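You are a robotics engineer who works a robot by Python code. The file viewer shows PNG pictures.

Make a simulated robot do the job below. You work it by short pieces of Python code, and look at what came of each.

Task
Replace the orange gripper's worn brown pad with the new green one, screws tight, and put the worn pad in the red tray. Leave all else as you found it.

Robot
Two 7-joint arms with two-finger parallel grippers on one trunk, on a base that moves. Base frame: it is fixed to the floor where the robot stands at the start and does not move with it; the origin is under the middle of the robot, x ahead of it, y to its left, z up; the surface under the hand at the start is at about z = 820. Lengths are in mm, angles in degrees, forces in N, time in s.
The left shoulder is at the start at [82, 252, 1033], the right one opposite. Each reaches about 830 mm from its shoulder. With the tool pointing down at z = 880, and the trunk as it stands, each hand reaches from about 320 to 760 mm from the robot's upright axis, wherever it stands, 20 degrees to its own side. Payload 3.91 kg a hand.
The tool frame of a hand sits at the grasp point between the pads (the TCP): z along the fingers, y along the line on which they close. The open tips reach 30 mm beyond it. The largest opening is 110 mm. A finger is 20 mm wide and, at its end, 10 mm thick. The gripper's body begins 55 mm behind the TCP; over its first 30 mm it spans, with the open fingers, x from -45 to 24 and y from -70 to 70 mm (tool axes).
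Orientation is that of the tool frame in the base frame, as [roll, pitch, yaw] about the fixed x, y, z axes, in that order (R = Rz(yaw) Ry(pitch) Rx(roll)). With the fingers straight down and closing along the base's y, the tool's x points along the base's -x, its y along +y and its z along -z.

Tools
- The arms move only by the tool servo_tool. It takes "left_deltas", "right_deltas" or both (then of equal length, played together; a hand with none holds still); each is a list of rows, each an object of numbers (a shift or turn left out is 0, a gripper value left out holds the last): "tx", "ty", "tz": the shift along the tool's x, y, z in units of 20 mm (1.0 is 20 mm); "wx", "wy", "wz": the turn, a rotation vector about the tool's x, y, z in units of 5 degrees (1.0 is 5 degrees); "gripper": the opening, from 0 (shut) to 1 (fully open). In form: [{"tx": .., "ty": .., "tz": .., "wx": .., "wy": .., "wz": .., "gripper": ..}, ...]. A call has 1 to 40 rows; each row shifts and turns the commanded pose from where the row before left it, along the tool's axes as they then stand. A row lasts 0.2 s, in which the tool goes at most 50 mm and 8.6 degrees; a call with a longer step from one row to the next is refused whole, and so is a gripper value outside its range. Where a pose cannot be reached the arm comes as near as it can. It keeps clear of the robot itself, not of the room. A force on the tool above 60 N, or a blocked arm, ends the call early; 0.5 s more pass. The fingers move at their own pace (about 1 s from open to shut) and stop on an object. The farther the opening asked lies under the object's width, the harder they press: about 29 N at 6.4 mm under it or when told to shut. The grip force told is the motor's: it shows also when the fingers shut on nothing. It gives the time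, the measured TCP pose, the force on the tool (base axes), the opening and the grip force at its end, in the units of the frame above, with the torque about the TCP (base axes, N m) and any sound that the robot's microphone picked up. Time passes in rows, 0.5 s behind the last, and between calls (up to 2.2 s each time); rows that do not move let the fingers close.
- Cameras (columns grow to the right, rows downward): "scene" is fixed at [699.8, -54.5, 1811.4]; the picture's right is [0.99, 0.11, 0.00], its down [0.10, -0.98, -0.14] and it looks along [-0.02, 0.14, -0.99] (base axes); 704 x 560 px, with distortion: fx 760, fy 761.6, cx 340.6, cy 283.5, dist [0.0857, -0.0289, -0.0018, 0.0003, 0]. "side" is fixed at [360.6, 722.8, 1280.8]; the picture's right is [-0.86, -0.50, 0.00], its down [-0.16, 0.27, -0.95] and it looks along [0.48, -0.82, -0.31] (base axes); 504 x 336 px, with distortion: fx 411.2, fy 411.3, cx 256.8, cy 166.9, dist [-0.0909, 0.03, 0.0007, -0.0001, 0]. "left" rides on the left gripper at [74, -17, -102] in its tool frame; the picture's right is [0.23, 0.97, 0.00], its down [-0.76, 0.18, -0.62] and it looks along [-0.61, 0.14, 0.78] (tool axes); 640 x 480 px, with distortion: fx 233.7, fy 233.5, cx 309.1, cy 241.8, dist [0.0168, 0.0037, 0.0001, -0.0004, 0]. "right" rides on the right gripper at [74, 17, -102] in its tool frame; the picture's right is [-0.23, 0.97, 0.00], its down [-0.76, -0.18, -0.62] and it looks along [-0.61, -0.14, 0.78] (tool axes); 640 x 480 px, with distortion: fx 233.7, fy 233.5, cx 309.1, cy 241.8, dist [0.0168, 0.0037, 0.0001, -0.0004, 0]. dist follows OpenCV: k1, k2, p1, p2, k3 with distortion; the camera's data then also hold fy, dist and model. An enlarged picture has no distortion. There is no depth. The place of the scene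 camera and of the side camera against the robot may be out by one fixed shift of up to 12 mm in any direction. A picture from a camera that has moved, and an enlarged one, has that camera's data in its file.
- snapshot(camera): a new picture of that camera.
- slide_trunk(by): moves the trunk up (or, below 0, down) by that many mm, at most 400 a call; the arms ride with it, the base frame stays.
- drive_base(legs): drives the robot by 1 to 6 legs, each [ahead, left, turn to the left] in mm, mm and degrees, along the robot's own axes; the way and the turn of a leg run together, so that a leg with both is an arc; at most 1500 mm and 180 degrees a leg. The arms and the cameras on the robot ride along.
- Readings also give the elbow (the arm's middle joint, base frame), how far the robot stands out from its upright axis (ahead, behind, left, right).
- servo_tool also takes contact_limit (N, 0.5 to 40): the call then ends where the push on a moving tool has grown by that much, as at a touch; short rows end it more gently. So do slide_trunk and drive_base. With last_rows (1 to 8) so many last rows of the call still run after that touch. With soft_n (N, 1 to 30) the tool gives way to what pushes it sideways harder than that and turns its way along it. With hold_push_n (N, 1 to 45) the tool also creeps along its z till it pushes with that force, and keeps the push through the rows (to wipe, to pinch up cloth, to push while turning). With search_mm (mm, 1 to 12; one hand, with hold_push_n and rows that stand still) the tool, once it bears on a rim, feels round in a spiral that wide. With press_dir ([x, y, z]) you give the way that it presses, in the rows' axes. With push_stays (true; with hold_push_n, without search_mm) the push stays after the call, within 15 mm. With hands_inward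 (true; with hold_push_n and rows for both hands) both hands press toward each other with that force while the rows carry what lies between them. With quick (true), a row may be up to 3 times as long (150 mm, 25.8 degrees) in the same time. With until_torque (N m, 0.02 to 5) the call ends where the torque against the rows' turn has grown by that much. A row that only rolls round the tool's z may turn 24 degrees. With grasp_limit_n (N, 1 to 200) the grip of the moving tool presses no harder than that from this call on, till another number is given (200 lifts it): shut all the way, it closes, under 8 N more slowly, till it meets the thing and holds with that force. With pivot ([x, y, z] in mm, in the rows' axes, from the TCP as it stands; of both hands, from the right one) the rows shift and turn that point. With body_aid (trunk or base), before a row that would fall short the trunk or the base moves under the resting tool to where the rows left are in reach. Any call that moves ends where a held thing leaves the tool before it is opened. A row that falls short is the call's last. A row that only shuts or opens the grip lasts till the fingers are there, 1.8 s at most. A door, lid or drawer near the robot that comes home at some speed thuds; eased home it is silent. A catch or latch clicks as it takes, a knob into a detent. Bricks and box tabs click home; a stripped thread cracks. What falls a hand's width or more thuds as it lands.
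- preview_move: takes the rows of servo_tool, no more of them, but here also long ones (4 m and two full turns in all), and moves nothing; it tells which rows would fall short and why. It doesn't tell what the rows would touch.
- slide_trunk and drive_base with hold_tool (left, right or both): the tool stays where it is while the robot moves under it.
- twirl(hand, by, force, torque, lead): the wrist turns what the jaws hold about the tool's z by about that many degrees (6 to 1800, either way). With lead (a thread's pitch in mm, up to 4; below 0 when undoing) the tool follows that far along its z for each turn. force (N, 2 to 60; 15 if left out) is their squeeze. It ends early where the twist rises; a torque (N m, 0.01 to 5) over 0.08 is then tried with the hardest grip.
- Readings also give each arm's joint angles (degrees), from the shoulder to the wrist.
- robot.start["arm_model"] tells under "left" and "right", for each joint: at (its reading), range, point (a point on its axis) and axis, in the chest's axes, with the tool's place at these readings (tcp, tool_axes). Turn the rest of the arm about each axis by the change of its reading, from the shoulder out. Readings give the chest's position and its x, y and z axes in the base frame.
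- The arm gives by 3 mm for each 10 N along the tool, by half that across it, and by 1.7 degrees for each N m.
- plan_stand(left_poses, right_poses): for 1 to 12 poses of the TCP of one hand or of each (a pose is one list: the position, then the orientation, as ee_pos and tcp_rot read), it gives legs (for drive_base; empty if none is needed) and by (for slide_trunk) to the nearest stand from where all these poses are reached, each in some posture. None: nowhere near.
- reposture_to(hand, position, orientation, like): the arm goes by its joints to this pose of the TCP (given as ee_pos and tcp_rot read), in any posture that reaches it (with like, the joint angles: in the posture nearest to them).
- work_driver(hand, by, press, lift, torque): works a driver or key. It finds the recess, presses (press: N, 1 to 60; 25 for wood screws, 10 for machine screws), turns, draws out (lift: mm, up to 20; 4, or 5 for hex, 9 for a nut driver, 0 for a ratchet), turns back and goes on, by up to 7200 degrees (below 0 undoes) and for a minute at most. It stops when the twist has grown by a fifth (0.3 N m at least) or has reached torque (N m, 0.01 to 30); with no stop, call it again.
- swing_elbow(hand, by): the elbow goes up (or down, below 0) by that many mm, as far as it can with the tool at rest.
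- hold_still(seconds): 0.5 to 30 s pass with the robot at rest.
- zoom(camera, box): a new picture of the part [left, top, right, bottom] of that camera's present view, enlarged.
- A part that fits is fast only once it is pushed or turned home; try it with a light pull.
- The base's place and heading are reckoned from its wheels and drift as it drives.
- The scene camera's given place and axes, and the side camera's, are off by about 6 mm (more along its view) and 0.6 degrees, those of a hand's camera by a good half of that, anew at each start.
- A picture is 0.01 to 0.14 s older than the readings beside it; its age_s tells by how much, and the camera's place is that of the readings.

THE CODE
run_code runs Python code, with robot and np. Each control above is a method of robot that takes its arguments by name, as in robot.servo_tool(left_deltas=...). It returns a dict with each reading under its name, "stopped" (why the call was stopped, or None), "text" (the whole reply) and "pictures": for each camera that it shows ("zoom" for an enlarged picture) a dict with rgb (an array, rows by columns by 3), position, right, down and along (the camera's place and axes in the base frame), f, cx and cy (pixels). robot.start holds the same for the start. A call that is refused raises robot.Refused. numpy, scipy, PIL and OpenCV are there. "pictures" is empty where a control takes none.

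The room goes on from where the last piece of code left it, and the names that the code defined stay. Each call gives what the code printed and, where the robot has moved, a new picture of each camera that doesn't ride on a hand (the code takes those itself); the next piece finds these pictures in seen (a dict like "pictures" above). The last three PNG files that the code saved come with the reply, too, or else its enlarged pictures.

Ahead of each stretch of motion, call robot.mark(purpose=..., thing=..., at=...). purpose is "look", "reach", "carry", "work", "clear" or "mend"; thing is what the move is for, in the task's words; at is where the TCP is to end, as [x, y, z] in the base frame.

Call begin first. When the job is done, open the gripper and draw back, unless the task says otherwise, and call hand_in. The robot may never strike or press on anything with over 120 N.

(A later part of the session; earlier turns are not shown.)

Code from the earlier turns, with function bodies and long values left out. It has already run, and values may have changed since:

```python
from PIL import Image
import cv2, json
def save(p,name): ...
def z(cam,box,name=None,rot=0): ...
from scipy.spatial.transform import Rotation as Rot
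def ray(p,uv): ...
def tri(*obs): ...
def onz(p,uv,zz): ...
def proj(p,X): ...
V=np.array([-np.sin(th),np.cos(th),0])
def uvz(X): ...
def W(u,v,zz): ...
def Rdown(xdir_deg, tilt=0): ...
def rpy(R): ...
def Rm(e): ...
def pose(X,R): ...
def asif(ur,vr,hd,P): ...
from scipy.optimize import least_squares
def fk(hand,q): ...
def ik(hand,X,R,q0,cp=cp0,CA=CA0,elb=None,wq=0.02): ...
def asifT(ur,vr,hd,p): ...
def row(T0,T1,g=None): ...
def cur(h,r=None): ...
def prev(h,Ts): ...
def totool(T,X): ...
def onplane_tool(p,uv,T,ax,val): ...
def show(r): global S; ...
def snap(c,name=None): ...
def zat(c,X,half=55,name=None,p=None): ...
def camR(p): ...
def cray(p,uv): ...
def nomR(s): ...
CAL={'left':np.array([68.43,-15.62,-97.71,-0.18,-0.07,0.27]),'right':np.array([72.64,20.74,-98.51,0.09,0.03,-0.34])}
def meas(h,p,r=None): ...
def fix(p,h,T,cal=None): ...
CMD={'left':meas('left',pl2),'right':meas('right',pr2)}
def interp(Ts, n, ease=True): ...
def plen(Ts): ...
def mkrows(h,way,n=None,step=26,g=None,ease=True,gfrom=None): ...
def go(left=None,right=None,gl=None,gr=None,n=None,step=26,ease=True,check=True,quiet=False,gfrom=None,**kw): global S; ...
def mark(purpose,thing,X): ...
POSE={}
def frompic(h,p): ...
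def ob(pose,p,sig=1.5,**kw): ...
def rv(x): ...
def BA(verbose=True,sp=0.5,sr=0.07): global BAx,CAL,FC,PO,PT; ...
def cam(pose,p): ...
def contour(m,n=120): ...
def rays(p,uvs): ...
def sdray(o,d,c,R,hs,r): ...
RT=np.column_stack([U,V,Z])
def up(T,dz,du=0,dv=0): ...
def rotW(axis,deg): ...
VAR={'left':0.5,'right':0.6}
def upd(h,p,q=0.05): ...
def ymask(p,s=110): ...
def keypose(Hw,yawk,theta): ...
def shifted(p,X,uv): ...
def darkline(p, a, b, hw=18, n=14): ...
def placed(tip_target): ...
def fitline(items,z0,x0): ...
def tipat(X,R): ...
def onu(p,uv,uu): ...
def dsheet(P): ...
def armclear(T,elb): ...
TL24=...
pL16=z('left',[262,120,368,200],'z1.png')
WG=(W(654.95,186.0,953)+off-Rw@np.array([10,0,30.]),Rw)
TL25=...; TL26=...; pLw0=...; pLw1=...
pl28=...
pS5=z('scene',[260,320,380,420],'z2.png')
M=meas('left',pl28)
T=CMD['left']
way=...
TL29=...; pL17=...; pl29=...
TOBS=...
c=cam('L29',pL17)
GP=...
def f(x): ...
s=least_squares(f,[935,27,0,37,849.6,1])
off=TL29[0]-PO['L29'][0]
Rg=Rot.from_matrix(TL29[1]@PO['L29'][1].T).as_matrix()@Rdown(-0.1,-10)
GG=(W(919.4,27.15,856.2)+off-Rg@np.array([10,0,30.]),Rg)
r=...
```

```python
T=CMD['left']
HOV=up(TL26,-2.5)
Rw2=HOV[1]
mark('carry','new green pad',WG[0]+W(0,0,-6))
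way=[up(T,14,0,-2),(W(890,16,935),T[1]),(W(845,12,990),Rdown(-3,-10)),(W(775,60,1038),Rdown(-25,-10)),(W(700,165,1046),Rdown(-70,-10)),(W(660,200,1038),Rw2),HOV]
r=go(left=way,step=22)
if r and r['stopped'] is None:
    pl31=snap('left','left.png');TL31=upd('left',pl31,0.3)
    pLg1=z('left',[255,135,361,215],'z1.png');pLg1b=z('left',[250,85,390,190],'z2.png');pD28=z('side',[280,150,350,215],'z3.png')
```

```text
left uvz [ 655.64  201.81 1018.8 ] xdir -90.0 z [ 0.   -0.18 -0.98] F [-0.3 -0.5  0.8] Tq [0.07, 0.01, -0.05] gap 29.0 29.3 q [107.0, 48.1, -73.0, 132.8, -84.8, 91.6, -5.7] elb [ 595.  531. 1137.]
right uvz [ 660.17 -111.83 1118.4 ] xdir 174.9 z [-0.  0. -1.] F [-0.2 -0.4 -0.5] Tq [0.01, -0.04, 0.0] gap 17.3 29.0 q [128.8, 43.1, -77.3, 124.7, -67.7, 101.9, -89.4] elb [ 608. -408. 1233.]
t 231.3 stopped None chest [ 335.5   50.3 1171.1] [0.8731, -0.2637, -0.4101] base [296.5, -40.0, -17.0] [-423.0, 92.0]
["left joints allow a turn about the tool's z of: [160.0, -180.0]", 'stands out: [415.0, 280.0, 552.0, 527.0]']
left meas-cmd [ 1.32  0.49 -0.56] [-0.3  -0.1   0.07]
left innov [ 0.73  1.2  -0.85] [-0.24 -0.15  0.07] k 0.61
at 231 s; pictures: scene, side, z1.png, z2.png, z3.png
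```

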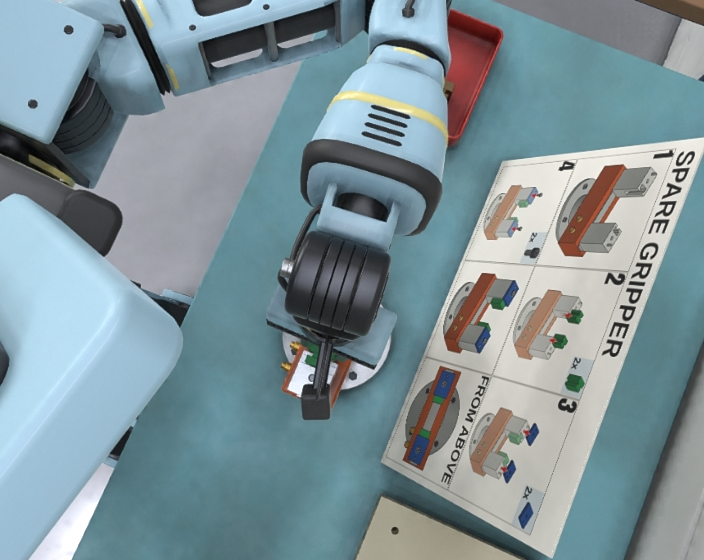

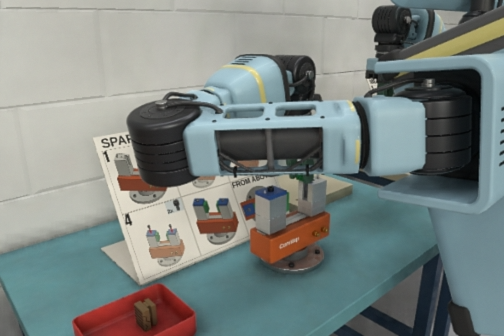

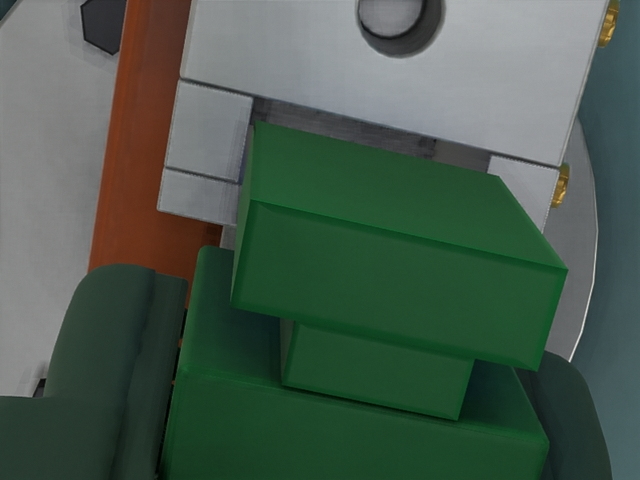

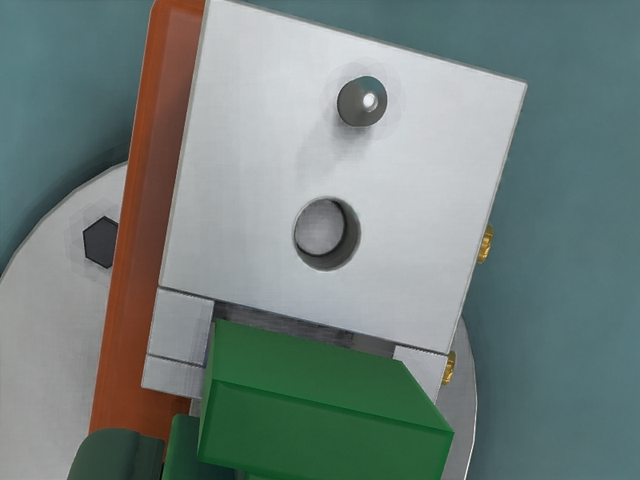

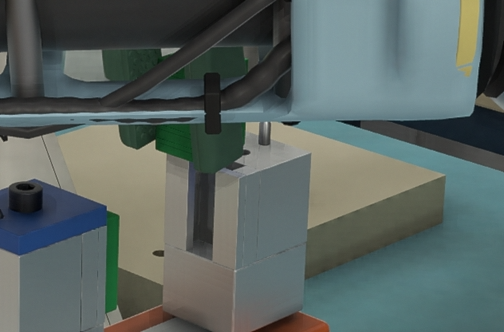

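```python
from scipy.ndimage import map_coordinates,gaussian_filter,gaussian_filter1d
def pj(c,P):
    v=(np.atleast_2d(P)-c['position'])@np.array([c['right'],c['down'],c['along']]).T
    return np.c_[c['cx']+c['f']*v[:,0]/v[:,2],c['cy']+c['f']*v[:,1]/v[:,2]]
def seg(a,b,n=12,m=0.1):
    a=np.array(a,float);b=np.array(b,float);t=np.linspace(m,1-m,n)[:,None];return a+(b-a)*t,np.tile((b-a)/np.linalg.norm(b-a),(n,1))
def circ(cn,r,a0,a1,n=20):
    t=np.radians(np.linspace(a0,a1,n));return np.array(cn)+r*np.c_[np.cos(t),np.sin(t),0*t],np.c_[-np.sin(t),np.cos(t),0*t]
def track(c,edges,tf,x0,prior,ranges=(10,5,3,3),draw=None):
    P=np.vstack([e[0] for e in edges]);Dr=np.vstack([e[1] for e in edges]);img=gaussian_filter(c['rgb'].astype(np.float32),(0.8,0.8,0));x=np.array(x0,float);H,Wd=img.shape[:2]
    for rg in ranges:
        uv=pj(c,tf(x,P));t=pj(c,tf(x,P+0.1*Dr))-uv;t/=np.linalg.norm(t,axis=1)[:,None];nn=np.c_[-t[:,1],t[:,0]];s_=np.arange(-rg-2,rg+2.01,0.25);tg=[];ok=[]
        for i in range(len(P)):
            pr_=np.array([np.mean([map_coordinates(img[...,ch],[uv[i,1]+k*t[i,1]+s_*nn[i,1],uv[i,0]+k*t[i,0]+s_*nn[i,0]],order=1,mode='nearest') for k in(-3,0,3)],0) for ch in range(3)])
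            g=np.linalg.norm(gaussian_filter1d(pr_,2,axis=1,order=1),axis=0);g[np.abs(s_)>rg]=0;j=np.argmax(g)
            tg.append(uv[i]+nn[i]*s_[j]);ok.append(g[j]>0.35 and abs(s_[j])<rg and 4<uv[i,0]<Wd-4 and 4<uv[i,1]<H-4)
        tg=np.array(tg);ok=np.array(ok)
        s=least_squares(lambda x:np.r_[(((pj(c,tf(x,P))-tg)*nn).sum(1))[ok]/1.5,prior(x)],x,loss='soft_l1',f_scale=0.5);x=s.x
    res=((pj(c,tf(x,P))-tg)*nn).sum(1);k=0;rep=[]
    for e in edges: n=len(e[0]);rep.append(round(float(np.median(res[k:k+n][ok[k:k+n]])),1) if ok[k:k+n].any() else None);k+=n
    if draw is not None:
        for q_,o_ in zip(pj(c,tf(x,P)),ok): cv2.circle(draw,(int(round(q_[0]*8)),int(round(q_[1]*8))),10,(255,0,0) if o_ else (0,0,255),-1,cv2.LINE_AA,3)
    return x,rep
# post model: origin = middle of the slot's back edge on the top face, bench axes
PE=[seg((19.8,-22,0),(19.8,12.5,0),20),seg((-19.8,-22,0),(-19.8,3,0),16),seg((12,0,0),(-12,0,0),16),seg((12.3,0,0),(12.3,8,0),6),seg((19.8,13,0),(15,13,0),5),circ((0,-11.1,0),4.25,20,160,12)]
def tfpost(x,P): return W(*x[:3])+P@(RT@rv(x[3:6])).T
# pad model: origin = middle of the T's lower back edge
HP=37.0
DE=[seg((12,0,0),(-12,0,0),16),seg((-12,0,0),(-12,0,HP),14),seg((-12,0,HP),(-12,8,HP),8),seg((12,8,0),(12,8,HP),10,0.3),seg((12,8,HP),(7,8,HP),5,0.2),seg((-12,8,HP),(-7,8,HP),5,0.2),seg((12,0,HP),(-12,0,HP),12),seg((7,13,HP),(-7,13,HP),8)]
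def initpad(c,pts):
    s=least_squares(lambda x:np.r_[(pj(c,tfpost(x,np.array([p for p,_ in pts],float)))-np.array([q for _,q in pts])).ravel(),x[3]/1,x[4]/0.1,x[5]/0.1],[655,171.5,982,0,0,0]);return s.x
def initpost(c,pts):
    s=least_squares(lambda x:np.r_[(pj(c,tfpost(x,np.array([p for p,_ in pts],float)))-np.array([q for _,q in pts])).ravel(),x[3:]/0.05],[655,171.2,978.4,0,0,0]);return s.x
def both(p,T,postpts,padpts,name):
    c=fix(p,'left',T);im=p['rgb'].copy()
    xp,rp=track(c,PE,tfpost,initpost(c,postpts),lambda x:x[3:]/np.array([0.03,0.03,0.3]),ranges=(5,3,3),draw=im)
    xd,rd=track(c,DE,tfpost,initpad(c,padpts),lambda x:x[3:]/np.array([2,0.15,0.3]),ranges=(5,3,3),draw=im)
    print('post',xp,rp);print('pad',xd,rd);print('pad-post',xd-xp);Image.fromarray(im).save(name);return xp,xd
wp,wd=both(pLw1,TL26,[((19.8,0,0),(171,85)),((-19.8,0,0),(548,169)),((19.8,13,0),(151,213)),((12.3,0,0),(246,101))],[((12,0,0),(248,122)),((-12,0,0),(481,171)),((12,0,HP),(246,195)),((-12,0,HP),(543,256)),((12,8,HP),(228,295)),((-12,8,HP),(518,351))],'z1.png')
gp,gd=both(pLg1,TL31,[((19.8,0,0),(178,79)),((-19.8,0,0),(561,167)),((19.8,13,0),(157,210)),((12.3,0,0),(254,96))],[((12,0,0),(256,121)),((-12,0,0),(499,175)),((12,0,HP),(251,199)),((-12,0,HP),(568,269)),((12,8,HP),(231,306)),((-12,8,HP),(539,371))],'z2.png')
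```

```text
post [654.94 170.96 979.29   0.    -0.     0.09] [-0.1, -0.0, 0.3, 0.5, -1.0, -1.0]
pad [654.5  172.26 982.38   0.11   0.02   0.72] [-0.0, -0.0, -0.1, 0.1, 0.3, -0.5, 0.0, -0.5]
pad-post [-0.44  1.3   3.09  0.11  0.02  0.62]
post [654.79 170.59 979.16   0.    -0.    -0.05] [-0.2, 0.1, 0.2, 0.5, -0.5, -1.7]
pad [654.61 171.74 987.08  -0.14   0.1   -0.05] [0.0, 0.2, -0.3, -0.0, 0.5, -0.2, -0.0, -0.5]
pad-post [-0.18  1.15  7.92 -0.14  0.1  -0.  ]
at 231 s; pictures: z1.png, z2.png
```

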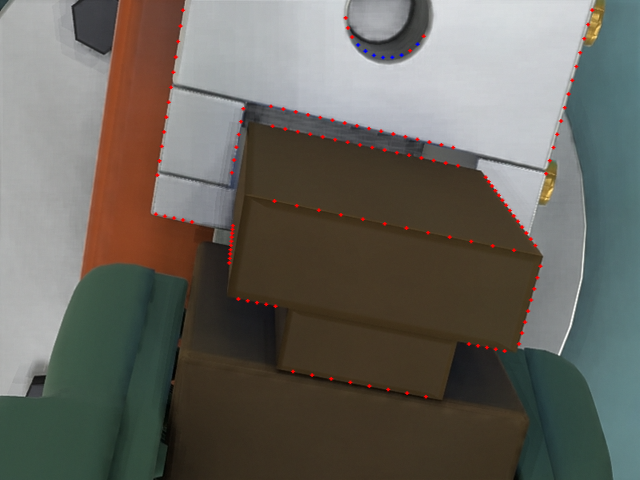

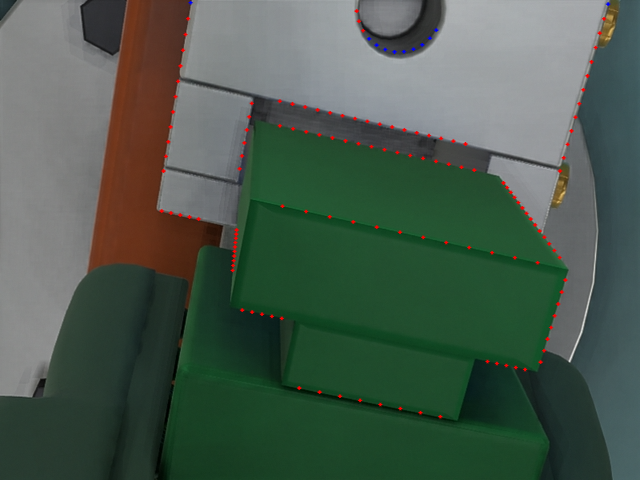

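```python
PE2=[seg((19.8,-4,0),(19.8,12.5,0),14),seg((-19.8,1,0),(-19.8,12.5,0),12),seg((12,0,0),(-12,0,0),16),seg((12.3,0,0),(12.3,8,0),6),seg((-12.3,0,0),(-12.3,8,0),6),seg((19.8,13,0),(8,13,0),8),seg((-19.8,13,0),(-8,13,0),8),seg((12,8.7,0),(7.5,8.7,0),5),seg((-12,8.7,0),(-7.5,8.7,0),5),seg((7.35,8.7,0),(7.35,13,0),4,0.2),seg((-7.35,8.7,0),(-7.35,13,0),4,0.2)]
pri=lambda x:x[3:]/np.array([0.03,0.03,0.3])
c=fix(pLw0,'left',TL25);im=pLw0['rgb'].copy()
x0=initpost(c,[((19.8,0,0),(142,45)),((-19.8,13,0),(590,306)),((19.8,13,0),(117,209)),((12.3,0,0),(242,68))])
xp,rp=track(c,PE2,tfpost,x0,pri,ranges=(5,3,3),draw=im);print('in slot',xp,rp);Image.fromarray(im).save('z1.png')
c=fix(pL16,'left',TL24);im=pL16['rgb'].copy()
x0=initpost(c,[((19.8,0,0),(140,192)),((-19.8,13,0),(484,401)),((19.8,13,0),(117,321)),((12.3,0,0),(214,211))])
xp,rp=track(c,PE2,tfpost,x0,pri,ranges=(5,3,3),draw=im);print('pre',xp,rp)
xp,rp=track(c,PE,tfpost,x0,pri,ranges=(5,3,3));print('pre, short model',xp,rp)
print('hover',wp)
# pad top in the hand: in slot vs lifted
DT=[seg((-12,0,HP),(-12,8,HP),8),seg((12,0,HP),(12,8,HP),8),seg((12,0,HP),(-12,0,HP),12),seg((7,13,HP),(-7,13,HP),8),seg((15,25,HP),(-10,25,HP),10)]
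for p,T in ((pLw0,TL25),(pLw1,TL26)):
    c=fix(p,'left',T);Xw=tfpost(wd,np.array([[12,0,HP],[-12,0,HP],[7,13,HP],[-7,13,HP]]))-TL26[0]+T[0];print(pj(c,Xw))
a=Image.fromarray(pLw0['rgb']).crop((200,40,600,330)).resize((1200,870),Image.LANCZOS);a=Image.fromarray(np.clip(np.array(a).astype(float)*2,0,255).astype(np.uint8));a.save('z2.png')
a=Image.fromarray(pLw1['rgb']).crop((200,160,600,450)).resize((1200,870),Image.LANCZOS);a=Image.fromarray(np.clip(np.array(a).astype(float)*2,0,255).astype(np.uint8));a.save('z3.png')
print(pLw0['cy'],pLw1['cy'],pLw0['cx'],pLw1['cx'],pLw0['f'],pLw1['f'])
```

```text
in slot [654.59 171.55 979.34   0.    -0.    -0.14] [-0.3, -0.6, 0.6, 1.0, -0.4, -0.6, 0.3, -0.0, 1.0, 0.9, -0.6]
pre [654.43 171.07 979.59   0.    -0.    -0.28] [-0.2, -0.5, 0.3, 0.6, 0.2, -0.3, 0.1, -0.0, 1.2, 0.5, 0.3]
pre, short model [654.43 171.14 979.01   0.    -0.    -0.15] [-0.0, 0.0, 0.3, 0.7, -0.2, -1.5]
hover [654.94 170.96 979.29   0.    -0.     0.09]
[[243.32  74.73]
 [542.52 136.13]
 [275.68 248.06]
 [441.7  279.53]]
[[243.23 194.29]
 [542.73 255.75]
 [275.63 367.78]
 [441.81 399.29]]
520.9 640.9 326.4 326.4 1404.6 1406.0
at 231 s; pictures: z1.png, z2.png, z3.png
```

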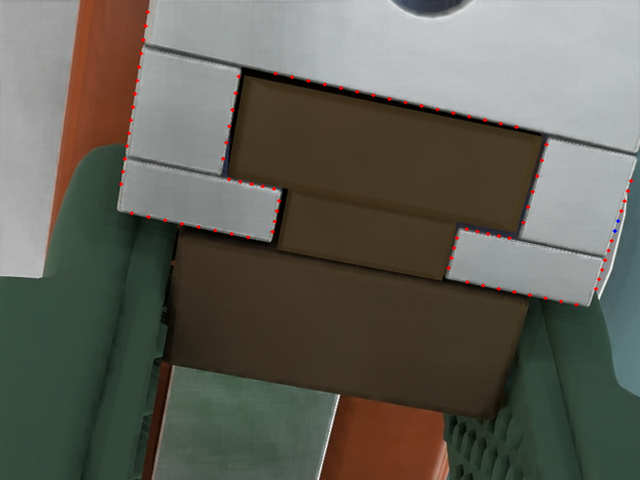

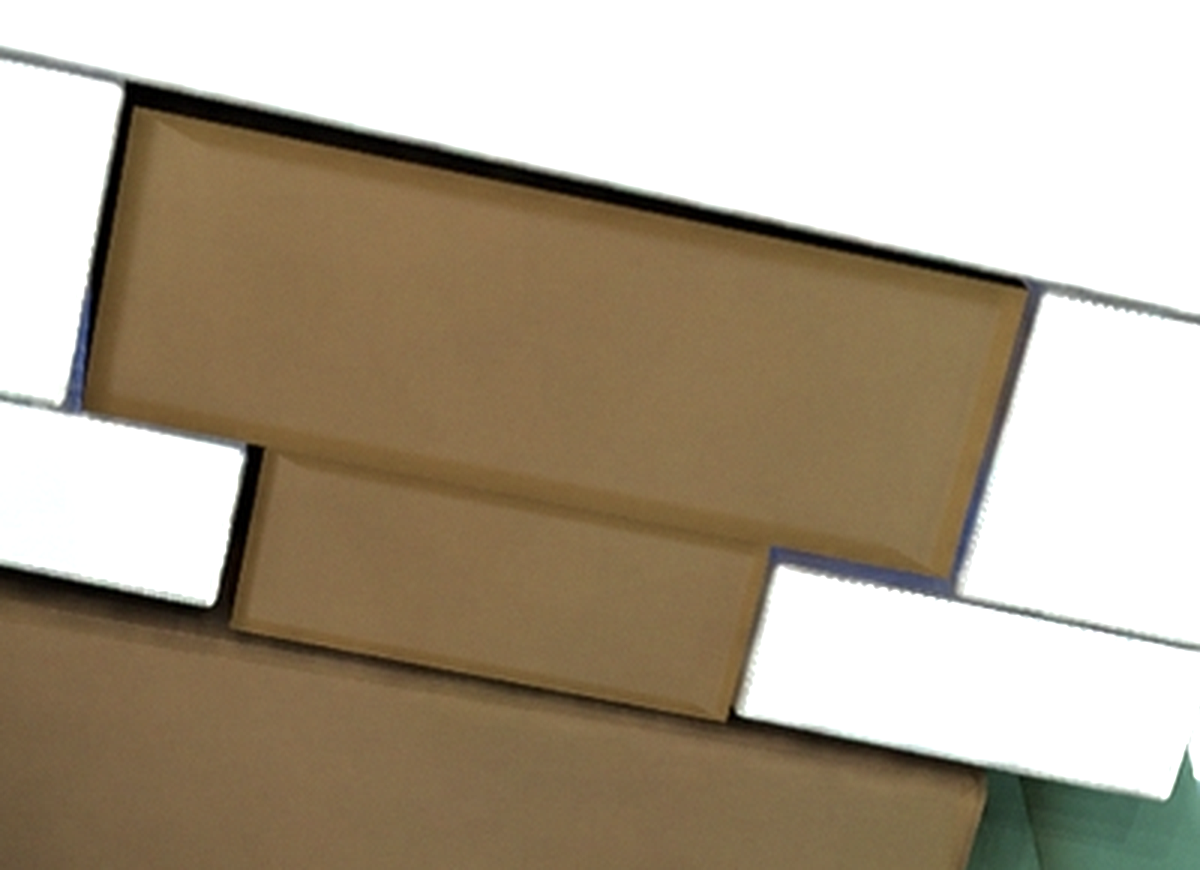

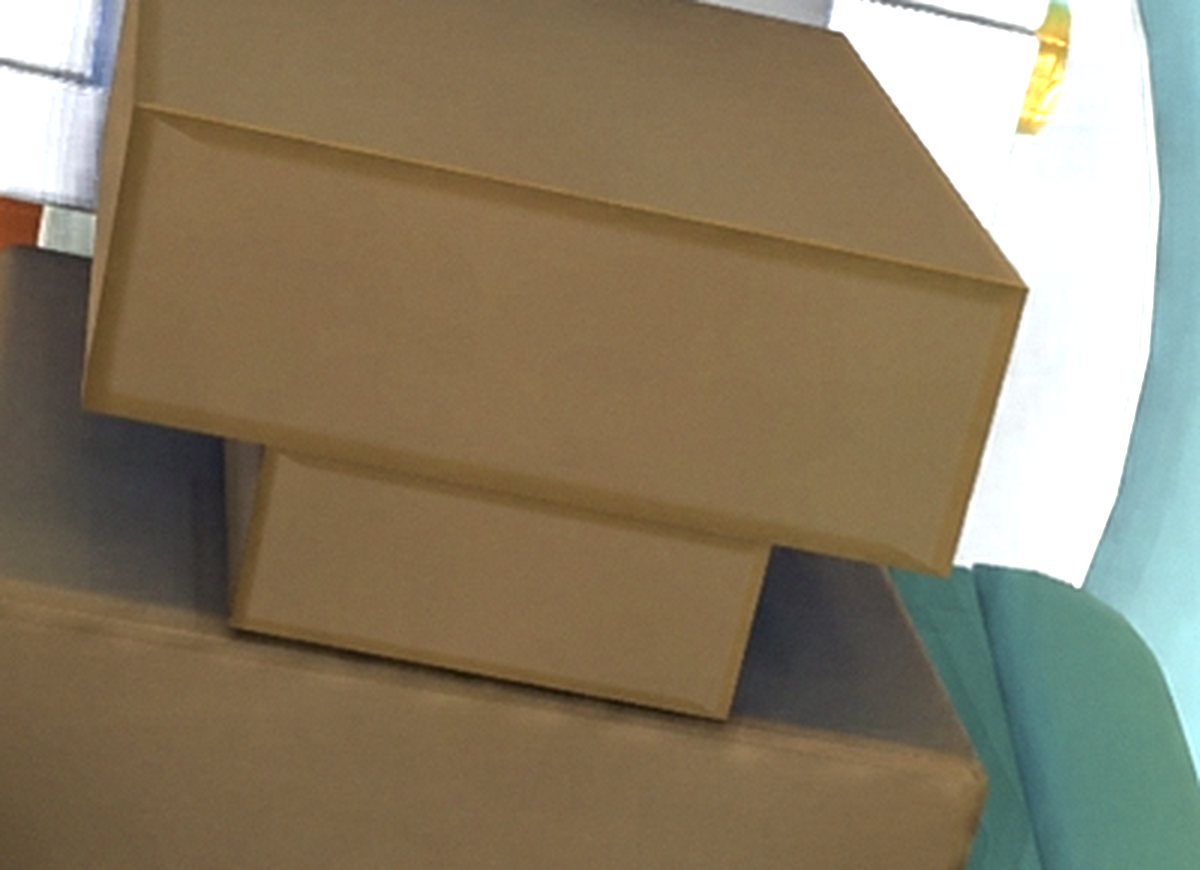

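```python
T=CMD['left']
r=go(left=[up(T,-4.8,0.28,-0.7)],n=3,contact_limit=2,quiet=True);print(r['stopped'],r['left_contact_force'])
TL32=CMD['left']
pLg2=z('left',[255,135,361,215],'z1.png')
def both2(p,T,xp0,xd0,name):
    c=fix(p,'left',T);im=p['rgb'].copy()
    xp,rp=track(c,PE,tfpost,xp0,lambda x:x[3:]/np.array([0.03,0.03,0.3]),ranges=(9,5,3,3),draw=im)
    xd,rd=track(c,DE,tfpost,xd0,lambda x:x[3:]/np.array([2,0.15,0.3]),ranges=(4,3,3),draw=im)
    print('post',xp,rp);print('pad',xd,rd);print('pad-post',xd-xp);Image.fromarray(im).save(name);return xp,xd
gp2,gd2=both2(pLg2,TL32,gp,gd+np.r_[uvz(TL32[0]-TL31[0]),0,0,0],'z2.png')
pD29=z('side',[295,165,335,205],'z3.png')
```

```text
left meas-cmd [-0.31 -0.03 -1.05] [-0.16 -0.01  0.03]
None [-1.0, 0.0, -1.2]
post [654.68 170.94 979.19   0.    -0.    -0.13] [0.2, -0.1, 0.3, -0.9, -0.7, -0.2]
pad [654.89 171.02 982.28  -0.16   0.1   -0.07] [-0.1, 0.3, -0.2, -0.0, 0.5, -0.3, 0.0, -0.5]
pad-post [ 0.22  0.09  3.09 -0.16  0.1   0.06]
at 232 s; pictures: scene, side, z1.png, z2.png, z3.png
```

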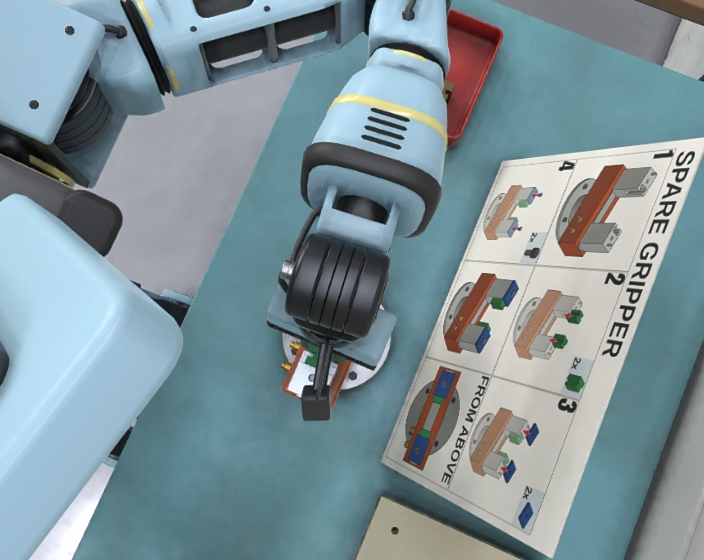

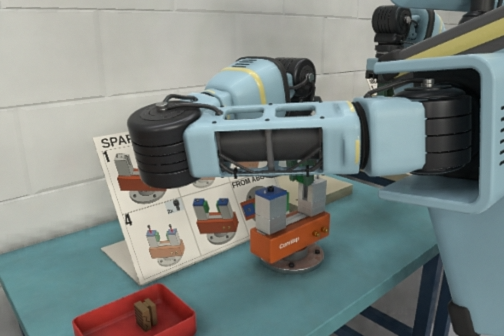

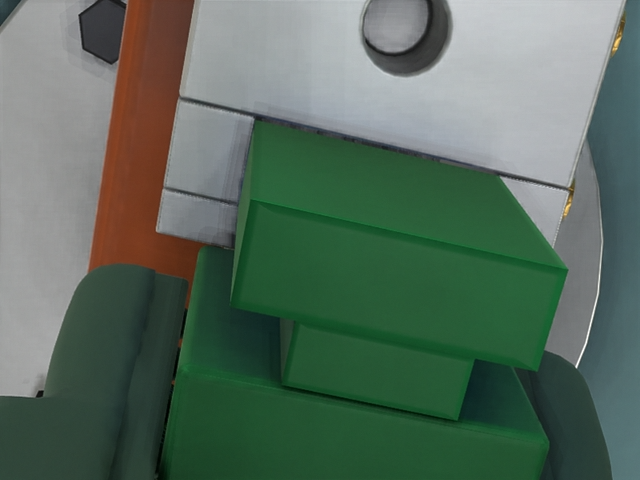

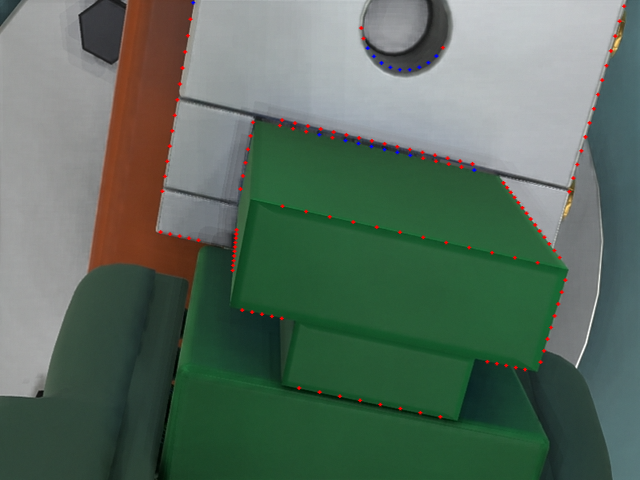

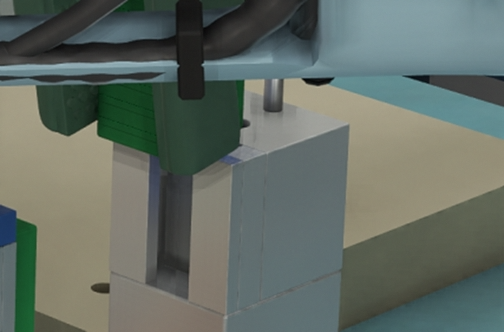

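```python
T=CMD['left']
mark('work','new green pad',T[0]+W(0,0,-40))
way=[up(T,-0.6,-0.1,0.2),up(T,-6,-0.13,0.25),up(T,-42,-0.35,0.65)]
rows=[];Tp=T
for t in [way[0],up(T,-1.8,-0.1,0.2),up(T,-3.2,-0.1,0.2),way[1]]+[up(T,-6-36*k/9,-0.13-0.22*k/9,0.25+0.4*k/9) for k in range(1,10)]:
    rows.append(row(Tp,t));Tp=t
r=robot.servo_tool(left_deltas=rows,contact_limit=4);show(r)
pl33=snap('left');M=meas('left',pl33);print(uvz(M[0]-T[0]))
pLg3=z('left',[250,140,370,250],'z1.png');pD30=z('side',[295,165,335,205],'z3.png')
```

```text
left uvz [ 654.95  202.01 1013.7 ] xdir -90.0 z [ 0.   -0.18 -0.98] F [ 0.3 -1.   0.5] Tq [0.0, 0.04, 0.0] gap 29.0 29.3 q [106.3, 47.9, -73.4, 132.8, -85.7, 91.3, -5.7] elb [ 596.  531. 1137.]
right uvz [ 660.07 -111.86 1118.4 ] xdir 174.9 z [-0.  0. -1.] F [-0.4  0.1 -1.5] Tq [0.02, 0.02, 0.0] gap 17.3 29.2 q [128.8, 43.1, -77.3, 124.7, -67.7, 101.9, -89.4] elb [ 608. -408. 1233.]
t 233.4 stopped stopped in row 4 (left hand): the force on the tool changed by as much as was asked; the commanded pose now lies on the row's line, as far along as the tool got chest [ 335.6   50.2 1171. ] [0.8731, -0.2637, -0.4101] base [296.5, -40.0, -17.0] [-424.0, 90.0]
["left joints allow a turn about the tool's z of: [160.0, -180.0]", 'stands out: [416.0, 280.0, 551.0, 527.0]', "stopped in row 4 (left hand): the force on the tool changed by as much as was asked; the commanded pose now lies on the row's line, as far along as the tool got"]
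[ 0.05  0.21 -0.19]
at 233 s; pictures: scene, side, z1.png, z3.png
```

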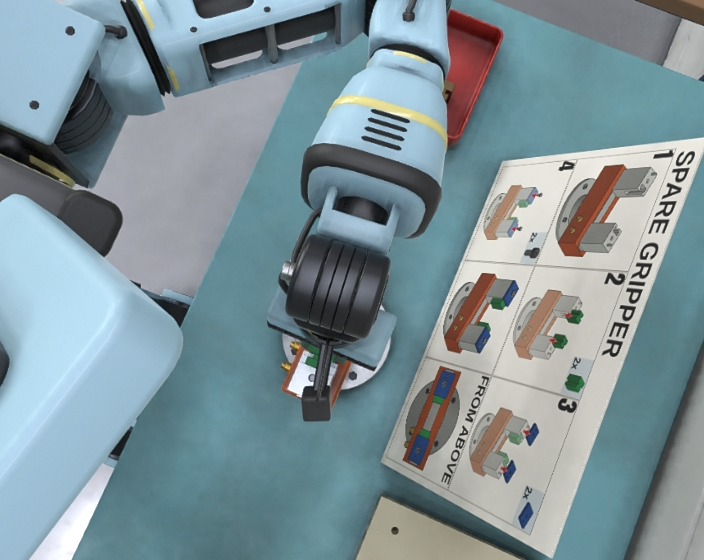

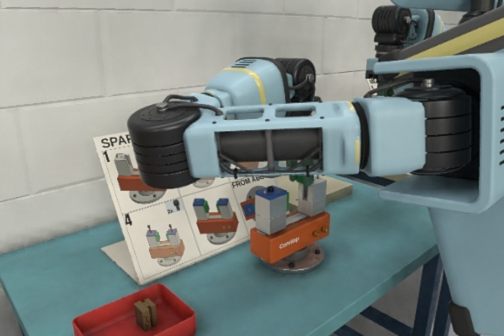

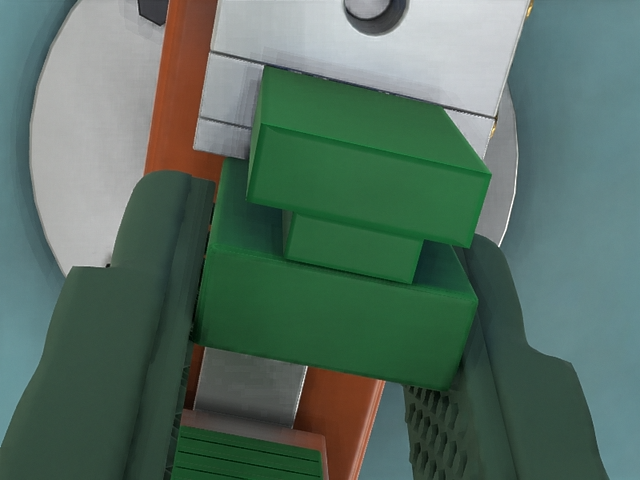

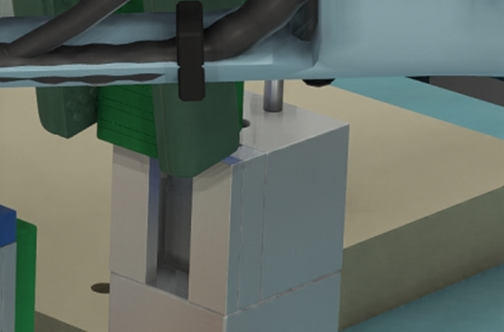

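```python
CMD['left']=up(T,-0.9,-0.1,0.2);TL33=CMD['left']
pLg4=z('left',[255,135,361,215])
gp3,gd3=both2(pLg4,TL33,gp2,gd2+np.r_[uvz(TL33[0]-TL32[0]),0,0,0],'z2.png')
pLg5=z('left',[280,145,350,197])
print(pLg5['f'])
def crop(p,box,k,name,gain=1.0):
    a=Image.fromarray(p['rgb']).crop(box);a=a.resize((a.width*k,a.height*k),Image.BICUBIC);Image.fromarray(np.clip(np.array(a)*gain,0,255).astype(np.uint8)).save(name)
crop(pLg4,(150,85,330,265),6,'z1.png',1.3);crop(pLg4,(420,130,600,260),6,'z3.png',1.3)
```

```text
post [654.37 171.25 978.92   0.    -0.    -0.16] [0.5, -0.0, 0.1, -1.0, -0.8, -0.8]
pad [654.87 170.93 981.22  -0.69  -0.11  -0.25] [0.3, -0.5, -0.0, 0.2, 0.0, -0.4, 0.2, -1.0]
pad-post [ 0.5  -0.32  2.29 -0.69 -0.11 -0.09]
2138.8
at 233 s; pictures: z2.png, z1.png, z3.png
```

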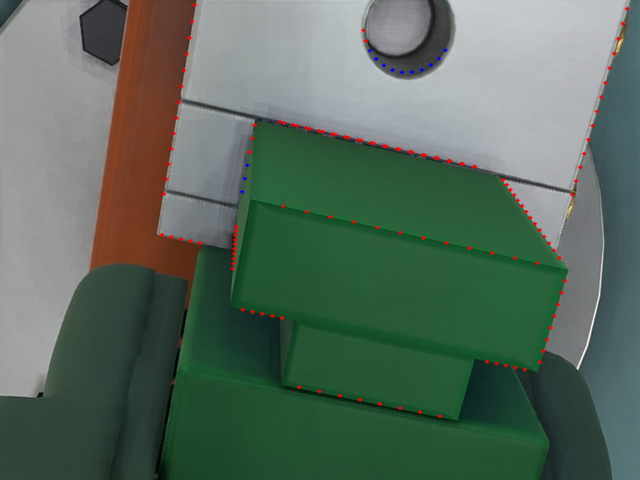

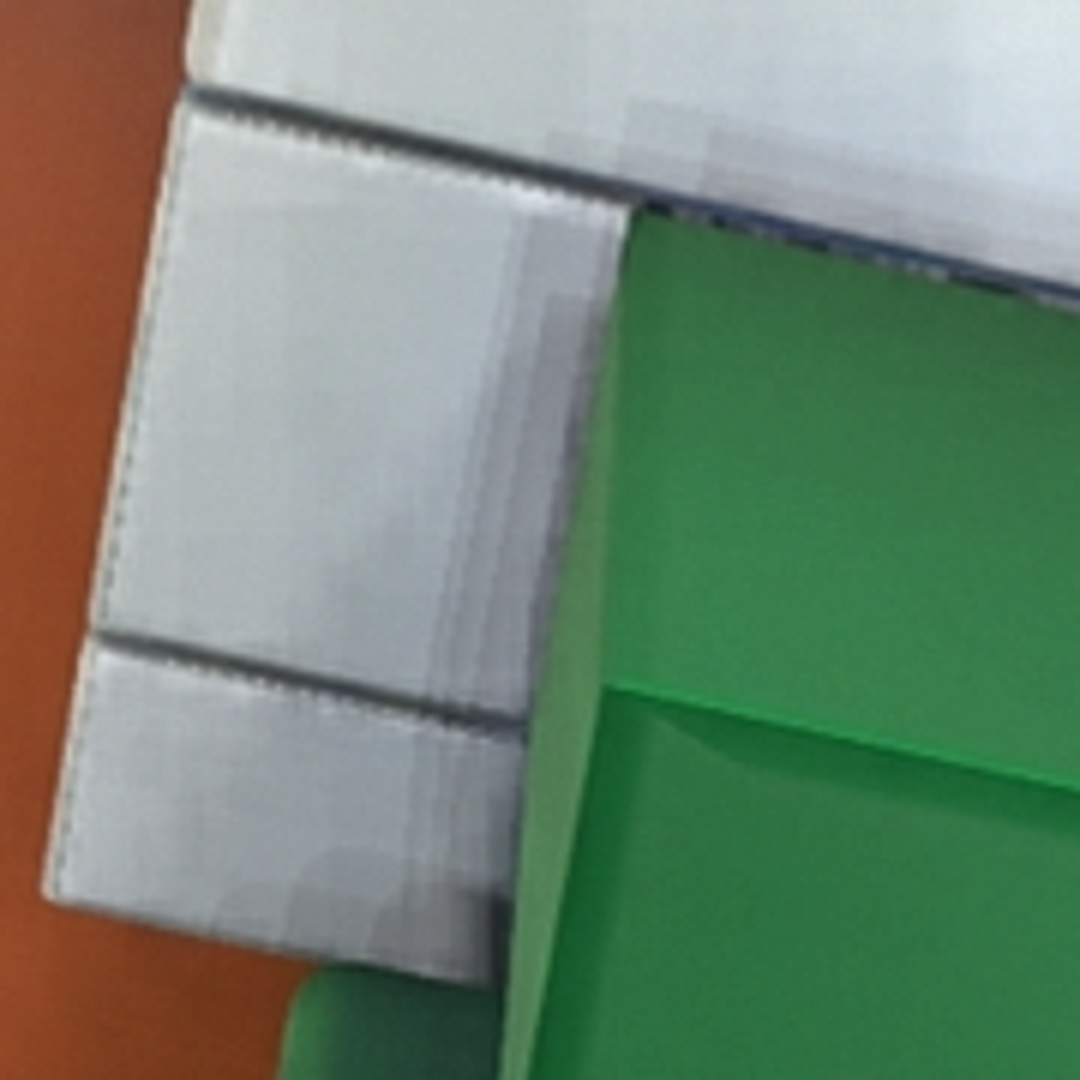

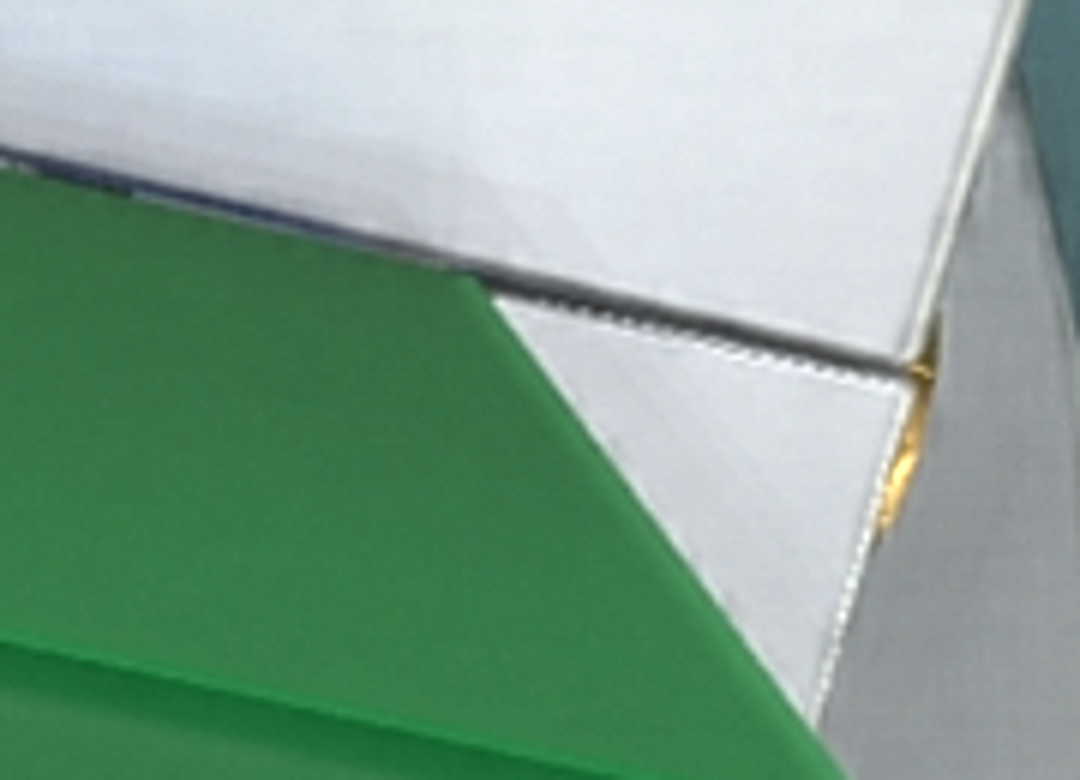

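```python
pD31=z('side',[120,292,180,336]);crop(pD31,(120,20,380,330),3,'z1.png',1.8)
crop(pD30,(70,90,290,330),4,'z2.png',1.4)
pR20=z('right',[560,0,640,70],'z3.png')
c=cam('side',pD30)
def onv(p,uv,vv):
    o,d=ray(p,uv);return o+d*(vv-o@V)/(d@V)
print('post top',uvz(onv(c,(113,145),184.1)),'split',uvz(onv(c,(110,272),184.1)),uvz(onv(c,(229,316),184.1)),'pad corner',uvz(onv(c,(98,138),196.4)))
```

```text
post top [674.81 184.1  973.  ] split [674.43 184.1  937.91] [633.97 184.1  938.3 ] pad corner [668.93 196.4  979.54]
at 233 s; pictures: z1.png, z2.png, z3.png
```

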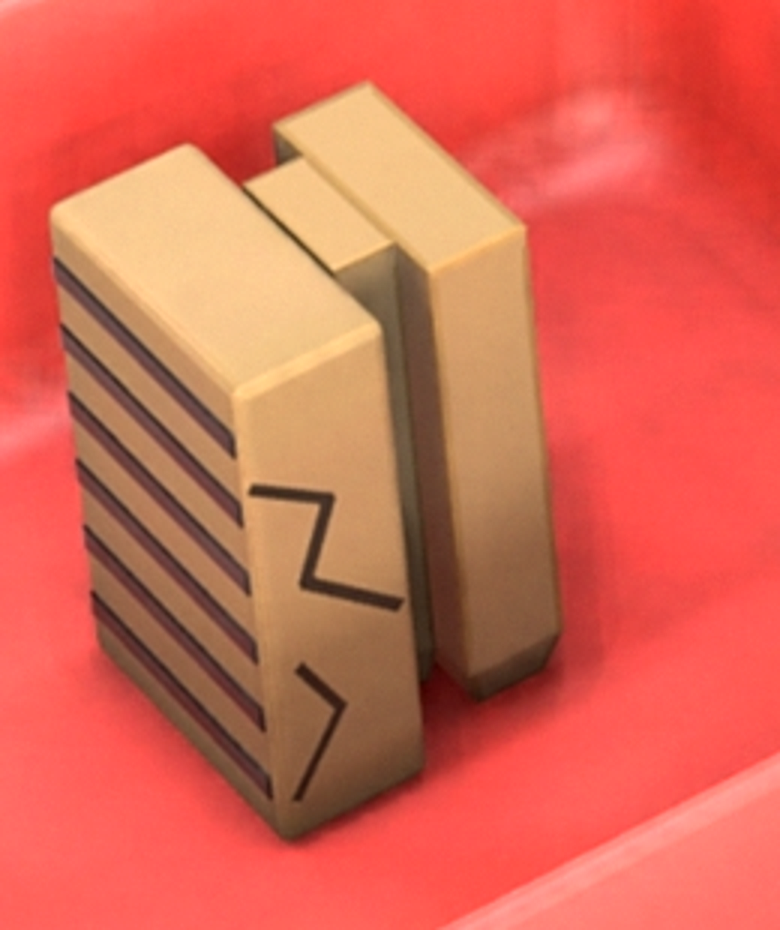

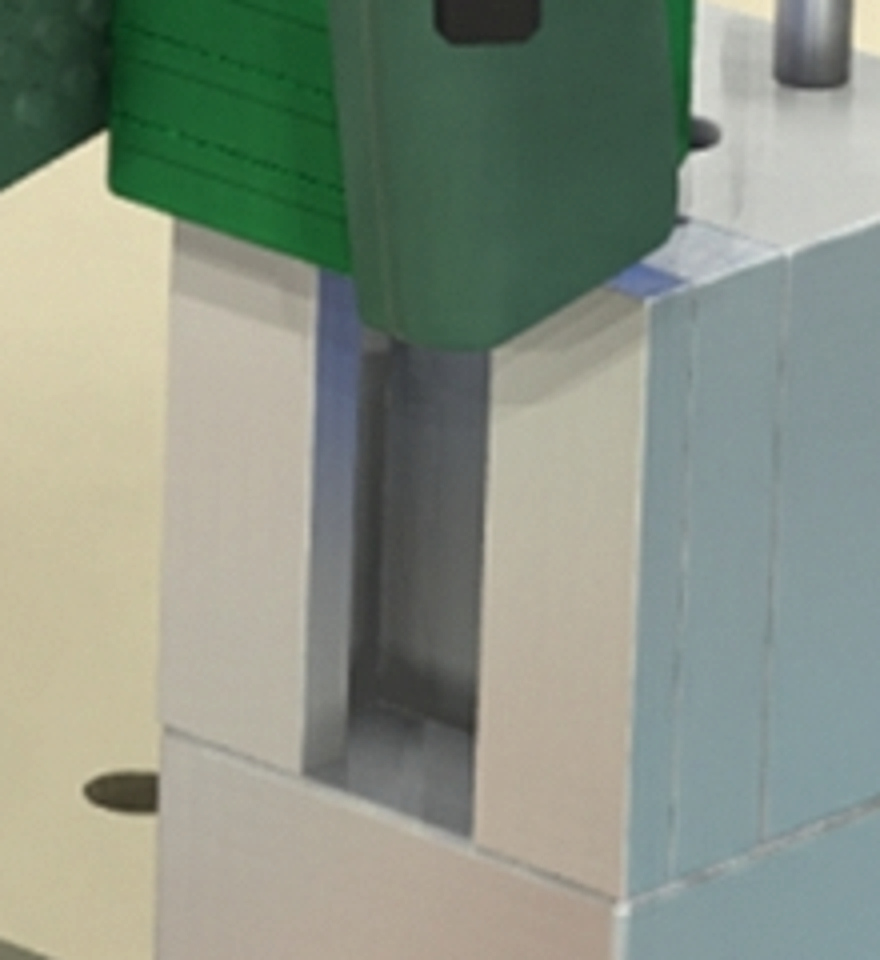

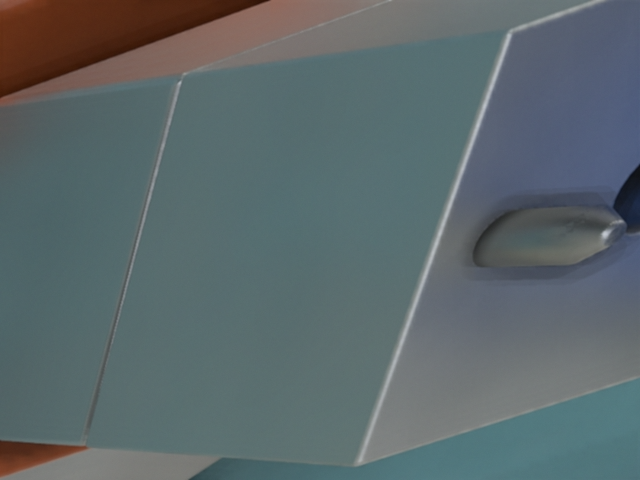

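```python
PE3=[seg((19.8,-32,0),(19.8,12.5,0),24),seg((-19.8,-32,0),(-19.8,2,0),20),seg((-19,-32.6,0),(19,-32.6,0),20),seg((19.8,13,0),(16,13,0),5)]
pLg4b=z('left',[250,80,400,192])
for p,T_,x0 in ((pLg1b,TL31,gp),(pLg4b,TL33,gp2)):
    im=p['rgb'].copy();xp,rp=track(fix(p,'left',T_),PE3,tfpost,x0,pri,ranges=(7,4,3,3),draw=im);print(xp,rp)
Image.fromarray(im).save('z1.png')
DE2=[DE[1],DE[2],DE[4],DE[5],DE[6],DE[7],seg((12,0,HP),(12,8,HP),6)]
print(gd,gd3)
# block's lower back-left corner against the post's front edge
for p,T_ in ((pLg1,TL31),(pLg4,TL33)):
    c=fix(p,'left',T_)
    print(pj(c,tfpost(gd if p is pLg1 else gd3,np.array([[15,13,-2.5],[12,0,0],[-12,0,0]]))))
crop(pLg1,(150,180,290,300),7,'z2.png',1.4);crop(pLg4,(150,180,290,300),7,'z3.png',1.4)
```

```text
[654.79 171.04 978.8   -0.     0.    -0.46] [-0.2, 0.3, 0.2, 1.5]
[654.36 171.76 978.5   -0.     0.    -0.5 ] [-0.1, 0.3, 0.3, 1.9]
[654.61 171.74 987.08  -0.14   0.1   -0.05] [654.87 170.93 981.22  -0.69  -0.11  -0.25]
[[200.37 242.68]
 [254.61 119.54]
 [497.54 175.03]]
[[199.81 238.11]
 [254.49 115.4 ]
 [497.18 171.72]]
at 233 s; pictures: z1.png, z2.png, z3.png
```

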